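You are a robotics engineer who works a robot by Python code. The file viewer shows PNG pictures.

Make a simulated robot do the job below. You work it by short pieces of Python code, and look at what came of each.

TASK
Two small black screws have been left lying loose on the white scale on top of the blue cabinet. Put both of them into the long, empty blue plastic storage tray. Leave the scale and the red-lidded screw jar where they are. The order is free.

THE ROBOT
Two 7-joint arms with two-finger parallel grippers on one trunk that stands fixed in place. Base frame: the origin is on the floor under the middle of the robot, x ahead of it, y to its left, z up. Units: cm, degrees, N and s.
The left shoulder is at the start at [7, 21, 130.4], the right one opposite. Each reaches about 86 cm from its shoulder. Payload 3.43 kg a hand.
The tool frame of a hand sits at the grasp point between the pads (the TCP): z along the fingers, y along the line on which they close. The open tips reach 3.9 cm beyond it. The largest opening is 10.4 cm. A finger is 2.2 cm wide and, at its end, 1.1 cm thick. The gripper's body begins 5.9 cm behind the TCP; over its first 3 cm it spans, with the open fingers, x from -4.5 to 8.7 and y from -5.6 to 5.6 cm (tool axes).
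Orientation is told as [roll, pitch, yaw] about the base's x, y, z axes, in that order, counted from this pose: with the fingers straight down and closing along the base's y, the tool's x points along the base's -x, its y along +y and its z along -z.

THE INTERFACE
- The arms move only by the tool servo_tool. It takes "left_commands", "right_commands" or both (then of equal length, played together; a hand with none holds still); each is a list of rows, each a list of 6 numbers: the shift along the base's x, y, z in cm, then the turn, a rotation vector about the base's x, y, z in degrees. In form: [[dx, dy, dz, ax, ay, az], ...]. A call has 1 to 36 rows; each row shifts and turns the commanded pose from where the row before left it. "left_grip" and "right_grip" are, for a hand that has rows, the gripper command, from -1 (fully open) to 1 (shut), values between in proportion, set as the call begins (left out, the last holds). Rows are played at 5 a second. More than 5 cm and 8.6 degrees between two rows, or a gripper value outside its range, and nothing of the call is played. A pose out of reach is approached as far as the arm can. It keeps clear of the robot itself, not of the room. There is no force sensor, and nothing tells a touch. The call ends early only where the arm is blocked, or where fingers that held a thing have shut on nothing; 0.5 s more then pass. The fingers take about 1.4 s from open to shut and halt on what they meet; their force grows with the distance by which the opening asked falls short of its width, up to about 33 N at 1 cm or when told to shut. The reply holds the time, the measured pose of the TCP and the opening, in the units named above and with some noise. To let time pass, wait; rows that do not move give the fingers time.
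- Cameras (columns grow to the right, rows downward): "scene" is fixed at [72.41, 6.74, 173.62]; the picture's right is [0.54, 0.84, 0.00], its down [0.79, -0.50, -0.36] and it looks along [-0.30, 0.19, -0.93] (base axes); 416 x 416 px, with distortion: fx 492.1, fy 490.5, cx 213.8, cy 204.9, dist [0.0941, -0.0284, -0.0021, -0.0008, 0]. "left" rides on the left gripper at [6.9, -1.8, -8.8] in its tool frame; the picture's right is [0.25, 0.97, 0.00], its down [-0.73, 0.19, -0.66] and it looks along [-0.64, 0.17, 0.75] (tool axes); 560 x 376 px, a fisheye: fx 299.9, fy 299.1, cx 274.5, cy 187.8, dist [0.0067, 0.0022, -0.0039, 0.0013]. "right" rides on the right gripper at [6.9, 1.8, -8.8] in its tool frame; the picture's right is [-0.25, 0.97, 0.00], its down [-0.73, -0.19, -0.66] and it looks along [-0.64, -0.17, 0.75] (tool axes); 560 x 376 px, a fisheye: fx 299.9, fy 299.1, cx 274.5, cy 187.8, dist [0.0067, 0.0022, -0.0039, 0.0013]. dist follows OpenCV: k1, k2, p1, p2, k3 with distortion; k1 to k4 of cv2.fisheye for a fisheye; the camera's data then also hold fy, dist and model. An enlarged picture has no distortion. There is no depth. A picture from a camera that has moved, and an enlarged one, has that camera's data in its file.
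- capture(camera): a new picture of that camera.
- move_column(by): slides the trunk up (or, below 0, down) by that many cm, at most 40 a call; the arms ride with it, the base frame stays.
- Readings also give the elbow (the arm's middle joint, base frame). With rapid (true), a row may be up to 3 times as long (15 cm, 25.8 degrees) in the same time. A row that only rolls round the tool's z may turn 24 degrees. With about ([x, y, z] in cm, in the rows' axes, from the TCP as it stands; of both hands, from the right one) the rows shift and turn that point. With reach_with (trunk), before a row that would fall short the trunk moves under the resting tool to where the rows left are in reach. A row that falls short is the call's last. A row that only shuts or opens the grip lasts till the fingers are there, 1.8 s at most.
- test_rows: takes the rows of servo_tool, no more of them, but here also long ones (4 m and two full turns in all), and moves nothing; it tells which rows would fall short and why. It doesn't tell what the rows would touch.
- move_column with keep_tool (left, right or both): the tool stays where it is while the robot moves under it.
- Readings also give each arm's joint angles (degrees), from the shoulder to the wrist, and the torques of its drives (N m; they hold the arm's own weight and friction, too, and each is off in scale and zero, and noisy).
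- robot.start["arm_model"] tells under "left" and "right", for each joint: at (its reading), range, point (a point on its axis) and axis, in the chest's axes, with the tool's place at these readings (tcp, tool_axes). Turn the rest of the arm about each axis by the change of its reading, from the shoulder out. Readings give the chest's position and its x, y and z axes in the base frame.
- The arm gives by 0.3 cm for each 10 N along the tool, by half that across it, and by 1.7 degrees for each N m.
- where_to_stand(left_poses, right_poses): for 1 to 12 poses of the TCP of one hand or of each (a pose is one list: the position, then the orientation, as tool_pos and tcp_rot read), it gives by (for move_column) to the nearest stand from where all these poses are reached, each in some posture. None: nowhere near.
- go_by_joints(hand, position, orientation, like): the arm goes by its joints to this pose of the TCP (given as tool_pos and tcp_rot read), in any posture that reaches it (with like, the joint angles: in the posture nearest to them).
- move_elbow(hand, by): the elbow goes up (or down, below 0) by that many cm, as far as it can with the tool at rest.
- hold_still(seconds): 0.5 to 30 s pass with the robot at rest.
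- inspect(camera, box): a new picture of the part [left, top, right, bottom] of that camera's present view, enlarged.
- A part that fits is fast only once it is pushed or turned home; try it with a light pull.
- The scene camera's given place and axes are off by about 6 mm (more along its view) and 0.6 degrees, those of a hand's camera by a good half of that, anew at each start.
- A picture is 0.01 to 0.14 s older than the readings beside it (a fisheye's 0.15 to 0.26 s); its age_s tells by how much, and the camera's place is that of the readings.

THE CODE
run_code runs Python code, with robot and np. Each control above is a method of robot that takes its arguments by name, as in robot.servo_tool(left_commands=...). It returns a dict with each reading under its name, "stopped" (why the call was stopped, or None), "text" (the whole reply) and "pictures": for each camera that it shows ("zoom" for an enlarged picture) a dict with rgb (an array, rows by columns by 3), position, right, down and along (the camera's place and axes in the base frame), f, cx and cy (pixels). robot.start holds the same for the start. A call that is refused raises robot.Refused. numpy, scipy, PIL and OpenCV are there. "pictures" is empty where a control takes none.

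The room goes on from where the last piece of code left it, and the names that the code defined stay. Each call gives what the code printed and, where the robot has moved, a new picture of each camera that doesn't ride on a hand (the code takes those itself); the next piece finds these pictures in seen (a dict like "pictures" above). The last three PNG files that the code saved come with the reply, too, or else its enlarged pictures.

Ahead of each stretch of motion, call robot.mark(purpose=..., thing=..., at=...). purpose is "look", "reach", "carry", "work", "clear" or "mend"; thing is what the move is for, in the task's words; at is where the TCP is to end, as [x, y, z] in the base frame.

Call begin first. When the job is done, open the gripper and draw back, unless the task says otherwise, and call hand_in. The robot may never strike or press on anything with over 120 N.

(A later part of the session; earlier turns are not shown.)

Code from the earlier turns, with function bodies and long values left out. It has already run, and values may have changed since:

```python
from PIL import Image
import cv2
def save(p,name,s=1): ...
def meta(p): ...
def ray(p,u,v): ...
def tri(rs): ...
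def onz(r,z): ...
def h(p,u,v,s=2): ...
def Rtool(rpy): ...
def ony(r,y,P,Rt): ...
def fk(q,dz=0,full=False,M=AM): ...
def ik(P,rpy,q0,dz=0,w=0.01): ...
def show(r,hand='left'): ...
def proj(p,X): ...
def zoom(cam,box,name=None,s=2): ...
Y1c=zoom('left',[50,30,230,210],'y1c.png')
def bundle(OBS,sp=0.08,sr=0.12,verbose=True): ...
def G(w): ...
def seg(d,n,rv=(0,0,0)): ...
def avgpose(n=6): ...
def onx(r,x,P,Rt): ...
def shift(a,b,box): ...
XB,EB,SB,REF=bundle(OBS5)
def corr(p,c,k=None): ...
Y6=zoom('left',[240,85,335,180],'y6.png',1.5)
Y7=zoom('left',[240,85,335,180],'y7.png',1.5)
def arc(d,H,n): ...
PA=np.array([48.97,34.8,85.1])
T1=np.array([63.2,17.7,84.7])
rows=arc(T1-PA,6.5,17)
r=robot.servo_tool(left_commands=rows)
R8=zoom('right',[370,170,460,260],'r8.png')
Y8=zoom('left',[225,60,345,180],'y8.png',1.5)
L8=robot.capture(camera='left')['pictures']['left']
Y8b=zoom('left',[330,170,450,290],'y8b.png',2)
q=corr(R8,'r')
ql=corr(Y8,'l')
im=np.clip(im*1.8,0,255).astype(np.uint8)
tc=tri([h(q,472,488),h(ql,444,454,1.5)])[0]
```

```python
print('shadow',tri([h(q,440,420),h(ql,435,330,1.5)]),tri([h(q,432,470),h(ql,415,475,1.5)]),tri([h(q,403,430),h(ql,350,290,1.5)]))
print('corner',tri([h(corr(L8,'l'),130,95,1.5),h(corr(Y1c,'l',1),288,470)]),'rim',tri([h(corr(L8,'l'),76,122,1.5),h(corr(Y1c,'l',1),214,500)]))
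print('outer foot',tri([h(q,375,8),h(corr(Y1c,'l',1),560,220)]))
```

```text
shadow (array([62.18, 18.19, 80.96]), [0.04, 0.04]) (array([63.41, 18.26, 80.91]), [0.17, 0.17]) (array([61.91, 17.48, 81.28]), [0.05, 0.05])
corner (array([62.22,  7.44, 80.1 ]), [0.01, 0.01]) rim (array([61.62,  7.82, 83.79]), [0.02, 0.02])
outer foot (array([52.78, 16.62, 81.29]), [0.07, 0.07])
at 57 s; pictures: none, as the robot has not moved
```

```python
r=robot.servo_tool(left_commands=seg([0,0,-0.95],3));show(r)
robot.mark(purpose='clear',thing='first small black screw',at=[63.2,17.7,83.75])
r=robot.servo_tool(left_commands=[[0]*6],left_grip=G(1.4));show(r)
R9=zoom('right',[385,190,445,250],'r9.png',1.5)
Y9=zoom('left',[225,60,345,180],'y9.png',1.5);print(Y9['position'])
```

```text
None 60.8 [63.24, 17.67, 83.52] [0.3, -0.3, -0.7] 0.43 [91.5, 11.5, -124.3, 53.4, -62.3, 20.1, 136.1] [24.04, -1.24, 6.02, -2.3, 0.25, -0.09, 0.14] [0.48, 0.26, 120.36]
None 61.4 [63.16, 17.7, 83.78] [0.3, -0.2, -0.7] 1.39 [91.5, 11.4, -124.4, 53.1, -62.3, 20.3, 135.9] [23.22, -1.52, 5.59, -2.72, 0.2, -0.01, 0.05] [0.48, 0.26, 120.36]
[56.42 15.81 92.46]
at 62 s; pictures: scene, r9.png, y9.png
```

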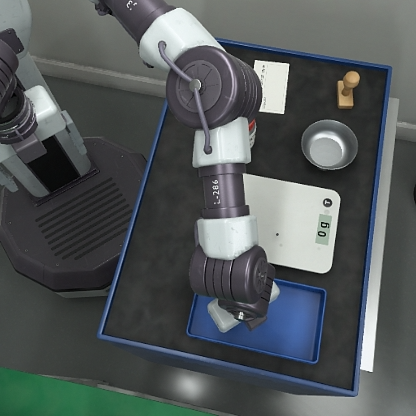

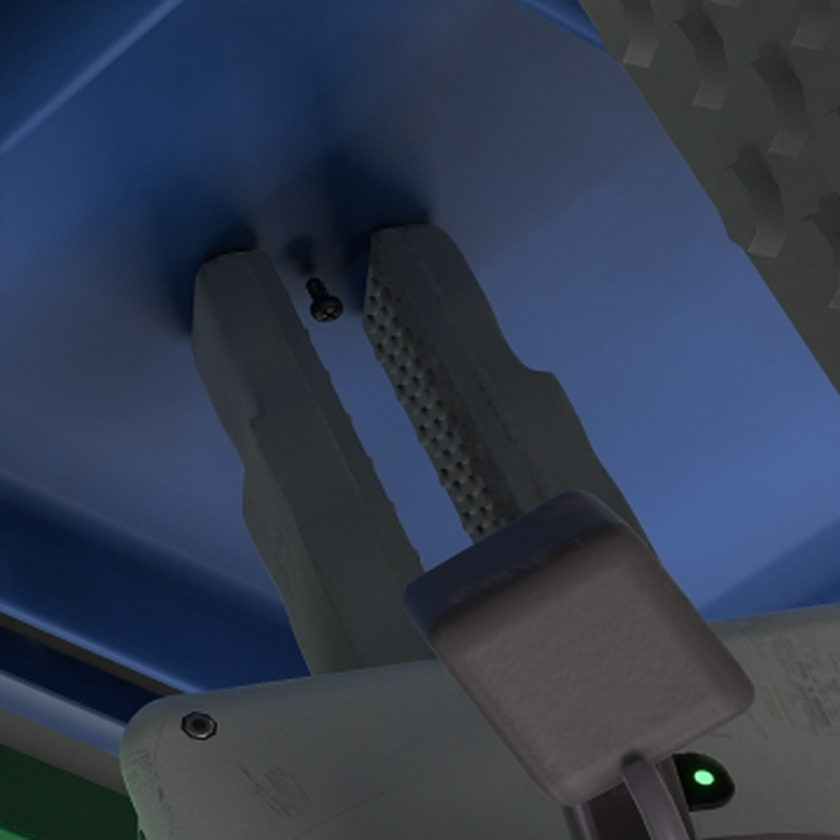

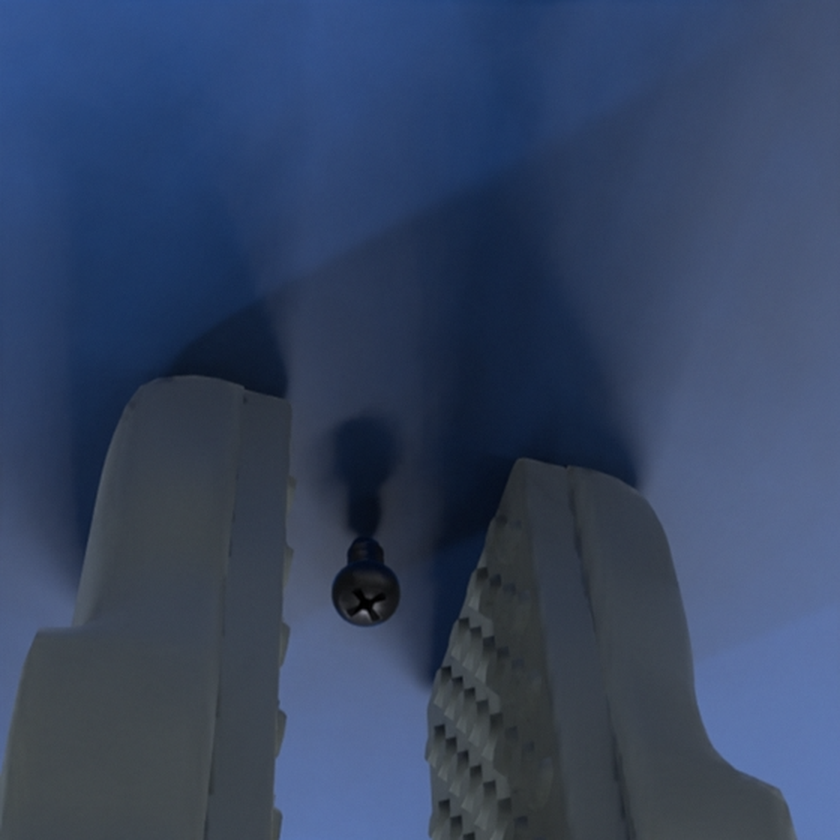

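```python
PB=np.array([55.39,31.23,86.6]);cur=np.array([63.2,17.68,83.75])
rows=arc(PB-cur,8.0,16);print(np.cumsum(rows,0)[:,:3].round(1)+cur)
robot.mark(purpose='reach',thing='second small black screw',at=[55.39,31.23,85.1])
r=robot.servo_tool(left_commands=rows);show(r)
S10=zoom('scene',[215,200,345,330],'s10.png')
```

```text
[[63.2  17.68 84.15]
 [63.2  17.68 85.05]
 [63.2  17.78 86.15]
 [63.   18.08 87.65]
 [62.5  18.88 88.95]
 [61.7  20.18 89.95]
 [60.8  21.88 90.55]
 [59.8  23.58 90.85]
 [58.8  25.38 90.95]
 [57.8  27.08 90.85]
 [56.9  28.68 90.55]
 [56.1  29.98 89.95]
 [55.6  30.88 88.95]
 [55.4  31.18 87.85]
 [55.4  31.18 87.05]
 [55.4  31.28 86.55]]
None 65.5 [55.38, 31.33, 86.61] [0.3, -0.2, -0.7] 1.39 [99.4, 38.0, -123.6, 83.0, -63.1, 10.1, 134.7] [19.73, -2.55, 7.75, -1.32, 0.24, -0.07, 0.05] [0.41, 0.17, 120.36]
at 66 s; pictures: scene, s10.png
```

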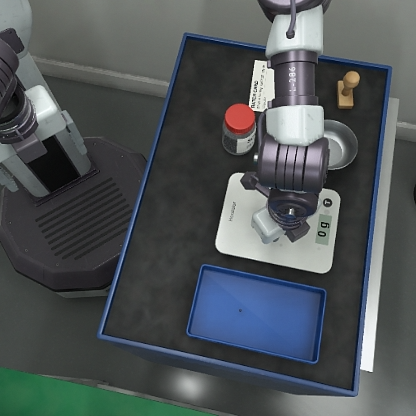

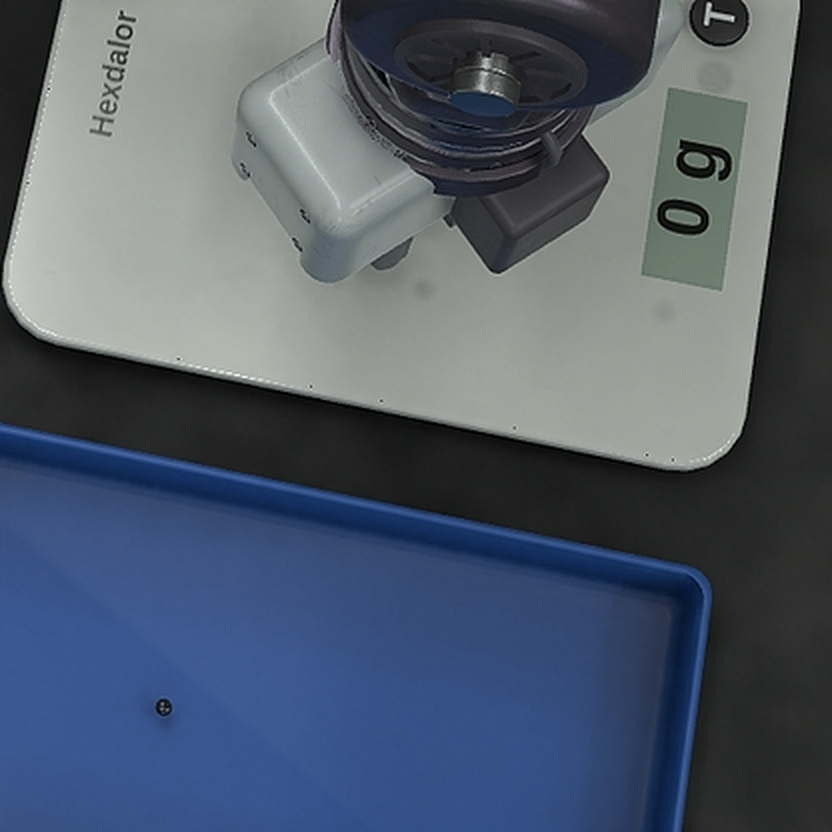

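```python
Y10=zoom('left',[240,75,335,170],'y10.png');print(meta(Y10))
R10=zoom('right',[470,125,530,185],'r10.png',1.5)
```

```text
{'position': array([48.53, 29.62, 95.38]), 'right': array([-0.2435,  0.9699,  0.003 ]), 'down': array([0.7283, 0.1808, 0.6609]), 'along': array([ 0.6405,  0.1632, -0.7504]), 'f': 1638.5, 'cx': 203.3, 'cy': 657.2, 'age_s': 0.206, 'rgb': (560, 560, 3), 'P': array([nan, nan, nan]), 'rot': array([nan, nan, nan])}
at 67 s; pictures: y10.png, r10.png
```

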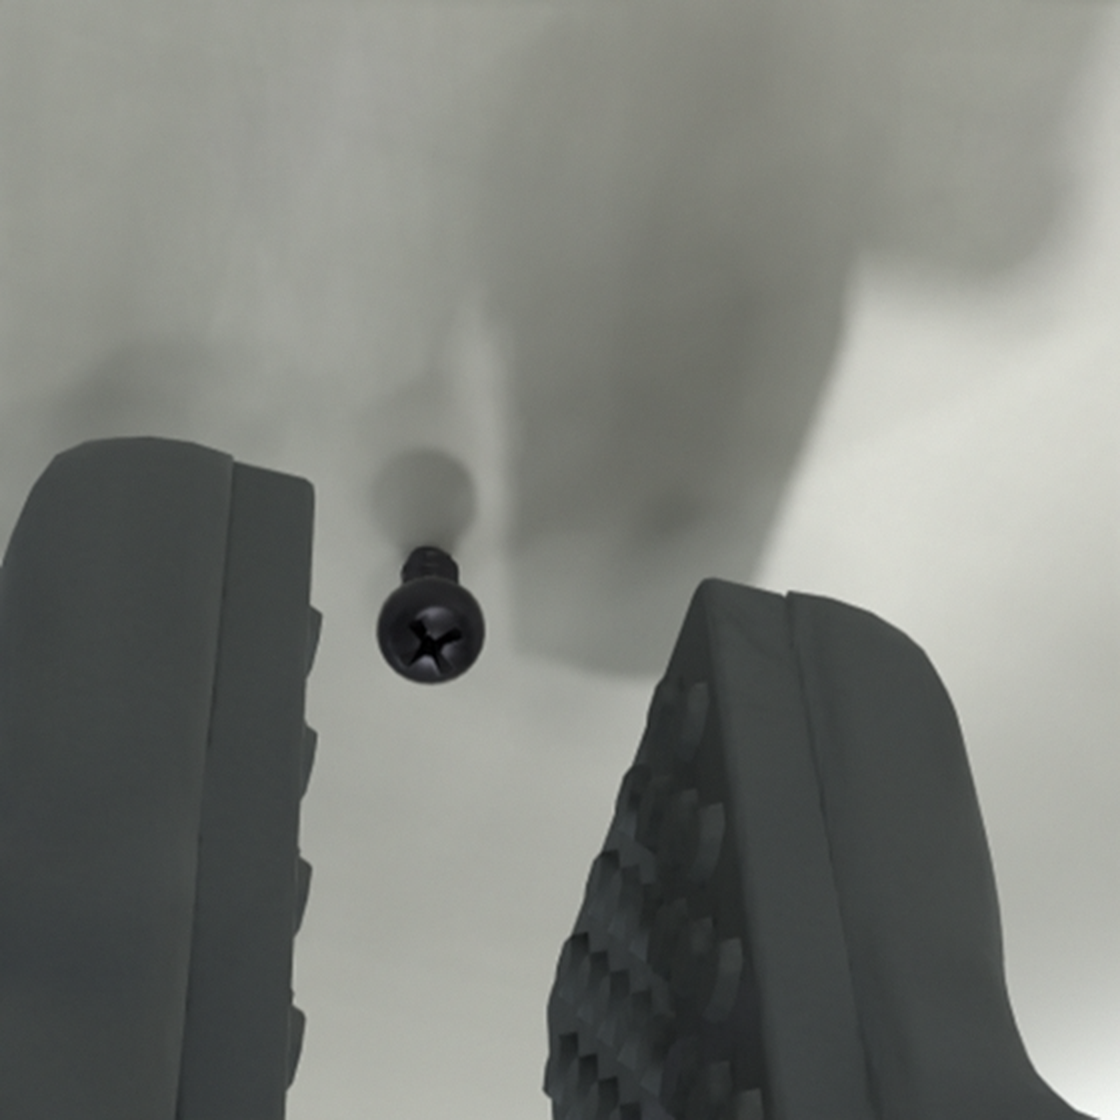

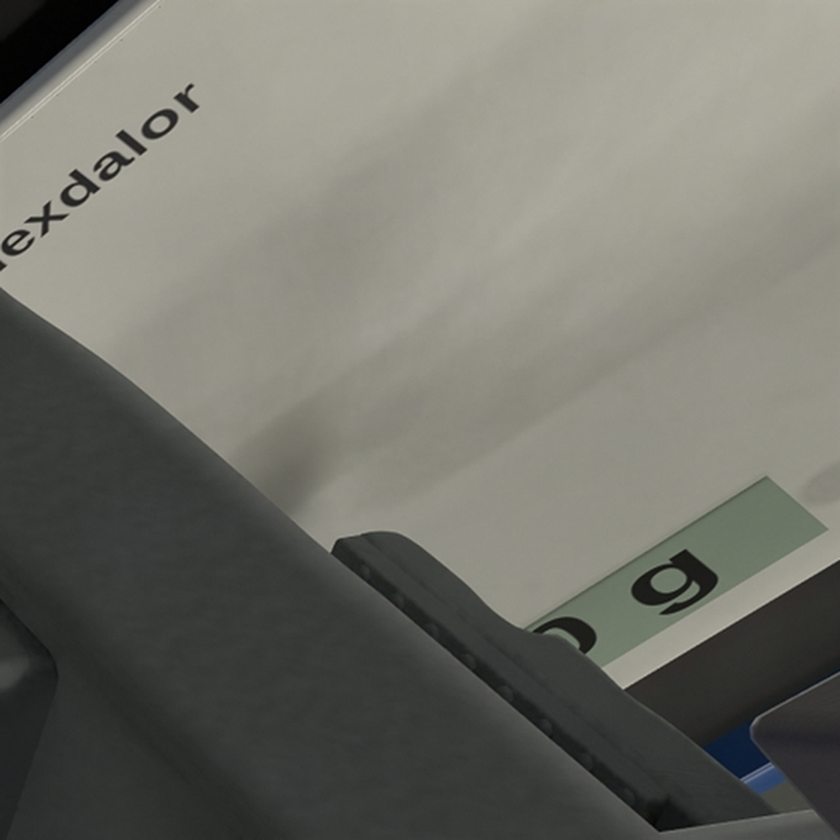

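```python
r=robot.servo_tool(left_commands=seg([-0.04,-0.06,-1.42],5));show(r)
r=robot.servo_tool(left_commands=[[0]*6],left_grip=1);show(r)
robot.capture(camera='left')
Y11=zoom('left',[240,85,335,180],'y11.png',1.5);print(Y11['position'])
```

```text
None 68.7 [55.24, 31.18, 85.17] [0.3, -0.2, -0.8] 1.39 [97.6, 37.7, -123.5, 82.3, -62.0, 9.1, 134.5] [19.62, -1.76, 7.17, -1.73, 0.24, -0.13, 0.04] [0.42, 0.17, 120.37]
None 69.5 [55.27, 31.18, 85.25] [0.2, -0.2, -0.7] 0.43 [97.5, 37.8, -123.5, 82.2, -61.9, 9.2, 134.4] [20.03, -2.97, 7.34, -1.56, 0.17, -0.06, 0.08] [0.41, 0.17, 120.36]
[48.44 29.56 93.79]
at 70 s; pictures: scene, y11.png
```

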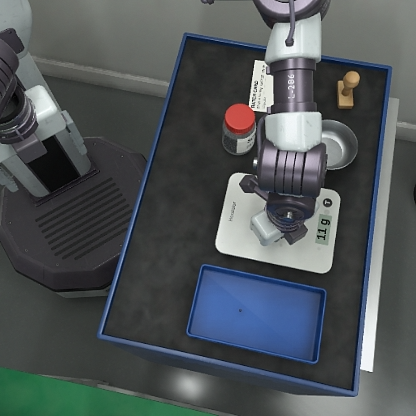

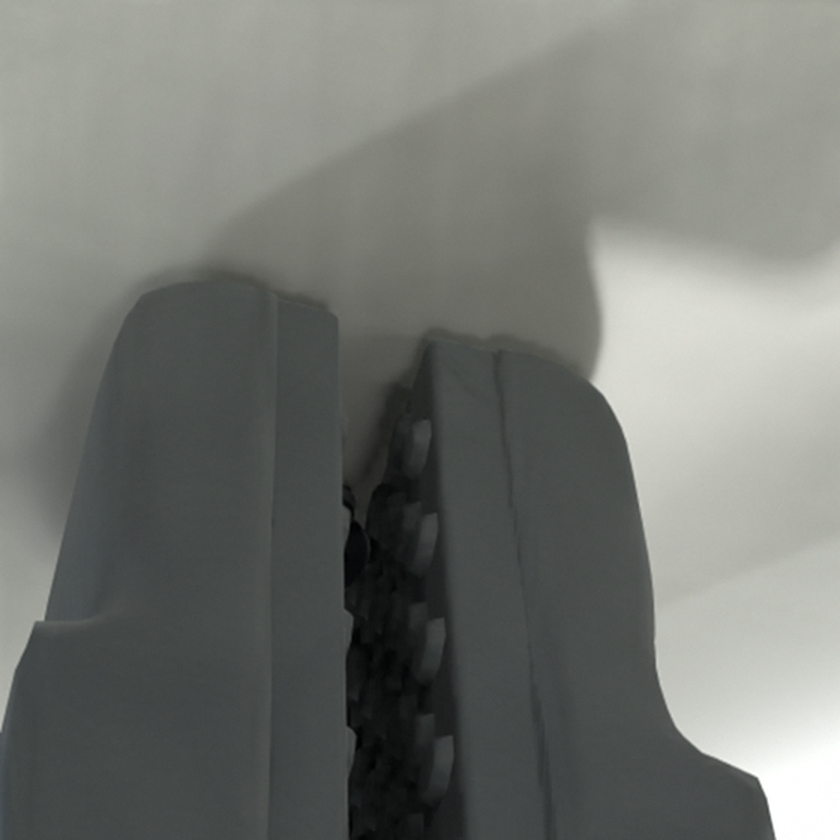

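```python
cur=np.array([55.35,31.17,85.18]);T2=np.array([66.3,21.6,84.3])
rows=arc(T2-cur,6.0,14)+[[0,0,-0.3,0,0,0],[0,0,-0.2,0,0,0],[0,0,-0.1,0,0,0]]
print(robot.test_rows(left_commands=rows)['text'])
robot.mark(purpose='carry',thing='second small black screw',at=[66.3,21.6,83.7])
r=robot.servo_tool(left_commands=rows);show(r)
R12=zoom('right',[385,185,465,265],'r12.png',1.5)
Y12=zoom('left',[225,60,345,180],'y12.png',1.5);print(Y12['position'])
```

```text
every row is in reach
None 73.8 [66.29, 21.51, 83.76] [0.2, -0.2, -0.8] 0.43 [88.2, 6.3, -132.2, 32.5, -62.0, 33.1, 124.7] [23.9, -0.73, 3.51, -3.4, 0.05, -0.03, 0.13] [0.51, 0.05, 120.35]
[59.61 19.9  92.49]
at 74 s; pictures: scene, r12.png, y12.png
```

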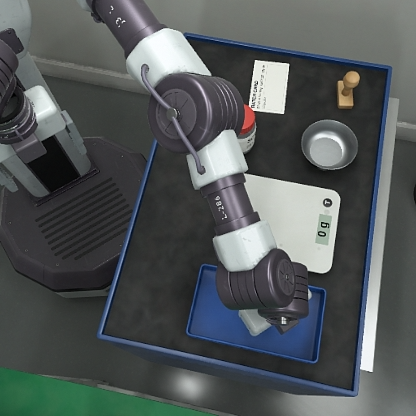

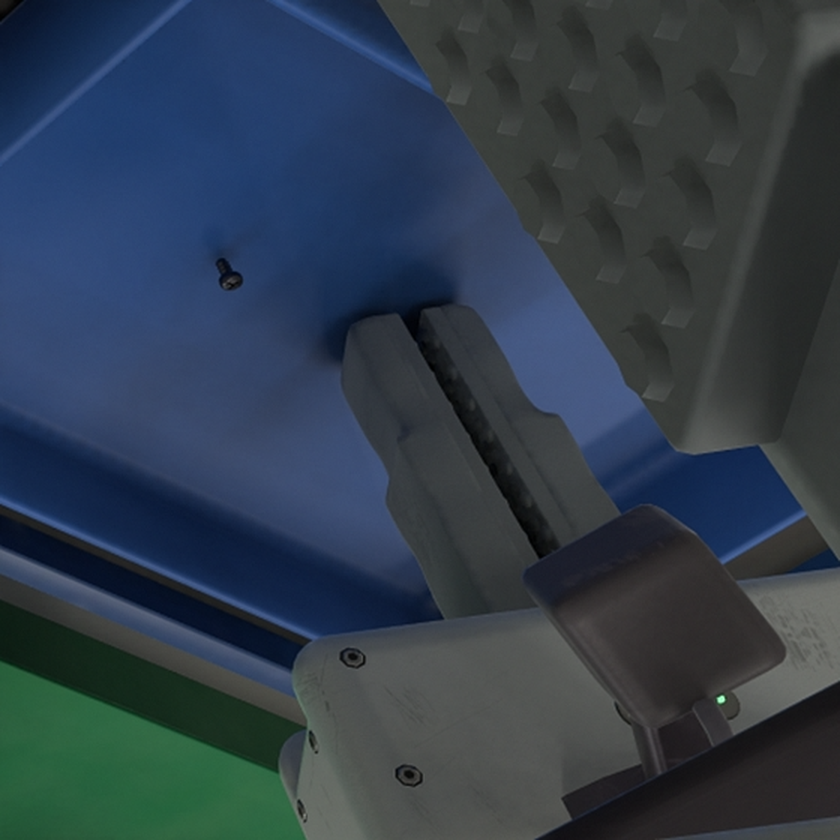

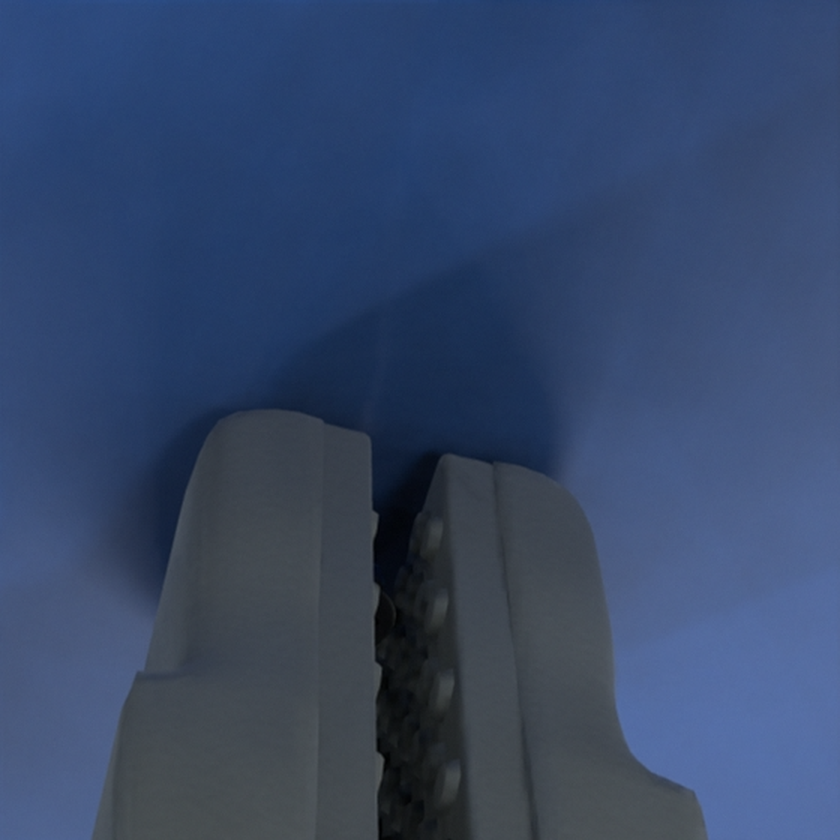

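```python
up=[[0,0,z,0,0,0] for z in (0.5,1.0,1.4,1.6)]
back=[[-0.3,0.2,1.8,0,0,0],[-1,0.7,2.4,0,0,0],[-2,1.5,2.6,0,0,0],[-2.8,2.1,2.4,0,0,0],[-3,2.3,2,0,0,0],[-3,2.3,1.5,0,0,0],[-2.2,1.7,1,0,0,0],[-1.3,1,0.5,0,0,0],[-0.5,0.4,0.2,0,0,0]]
end=np.array([66.3,21.6,83.7])+np.sum(up+back,0)[:3];print(end)
t=robot.test_rows(left_commands=up+back)['text'];print(t)
robot.mark(purpose='clear',thing='second small black screw',at=[float(x) for x in end])
r=robot.servo_tool(left_commands=[[0]*6],left_grip=G(1.4));show(r)
r=robot.servo_tool(left_commands=up);show(r)
if 'every row' in t:
    r=robot.servo_tool(left_commands=back,left_grip=-1);show(r)
S13=zoom('scene',[165,160,375,370],'s13.png')
R13=zoom('right',[370,175,460,265],'r13.png',1.5)
```

```text
[ 50.2  33.8 102.6]
every row is in reach
None 77.7 [66.34, 21.59, 83.74] [0.2, -0.1, -0.8] 1.37 [88.2, 6.5, -132.2, 32.5, -62.1, 33.1, 124.7] [23.93, -0.92, 3.6, -3.65, 0.18, -0.06, 0.08] [0.51, 0.07, 120.35]
None 79.1 [66.35, 21.71, 88.23] [0.2, -0.1, -0.8] 1.37 [94.2, 8.9, -130.9, 39.6, -64.8, 32.5, 126.1] [24.23, -1.75, 3.79, -4.13, 0.28, 0.09, 0.02] [0.5, 0.08, 120.33]
None 82.1 [50.28, 33.74, 102.81] [0.2, 0.1, -0.4] 10.4 [125.3, 45.4, -127.8, 99.6, -75.3, 21.3, 138.5] [17.05, -6.9, 7.97, -2.68, 0.18, 0.01, -0.01] [0.38, 0.28, 120.34]
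at 82 s; pictures: scene, s13.png, r13.png
```

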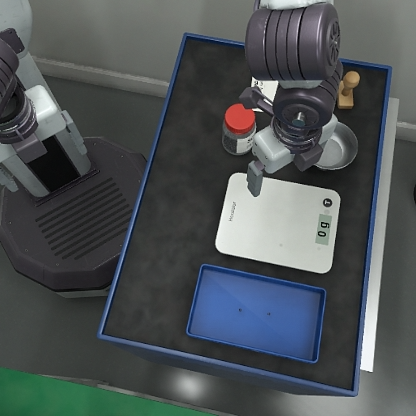

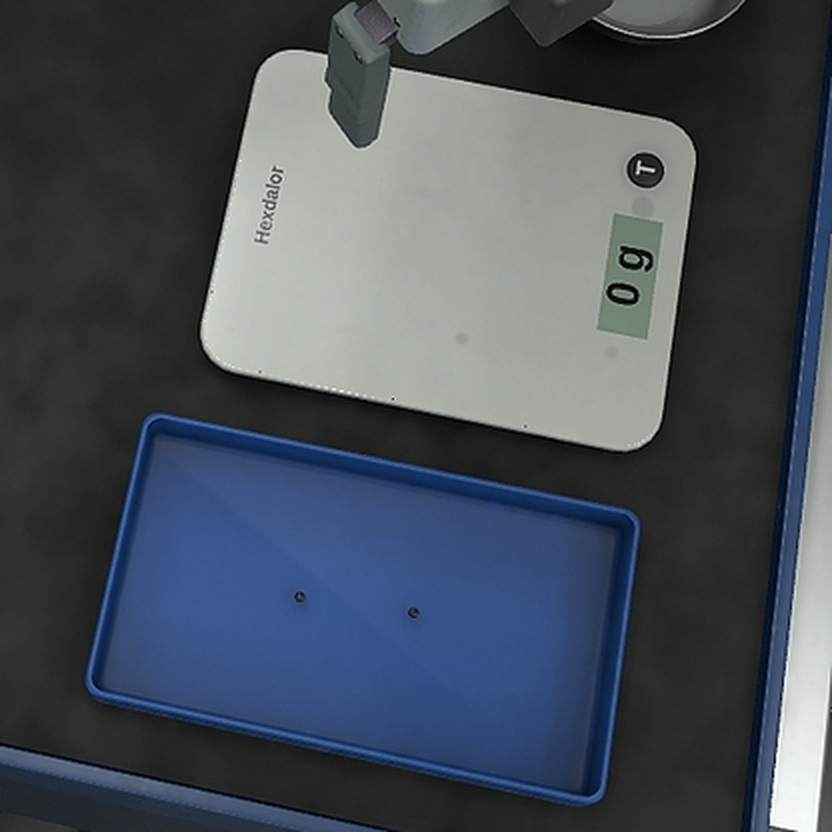

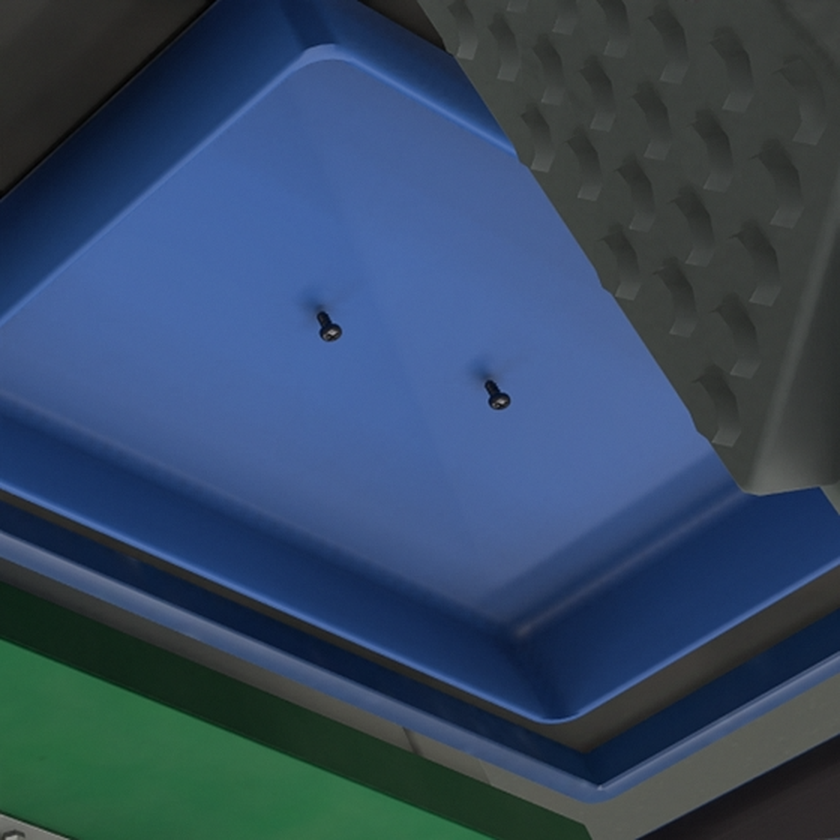

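Request:
hand_in()

```text
Handed in.
```

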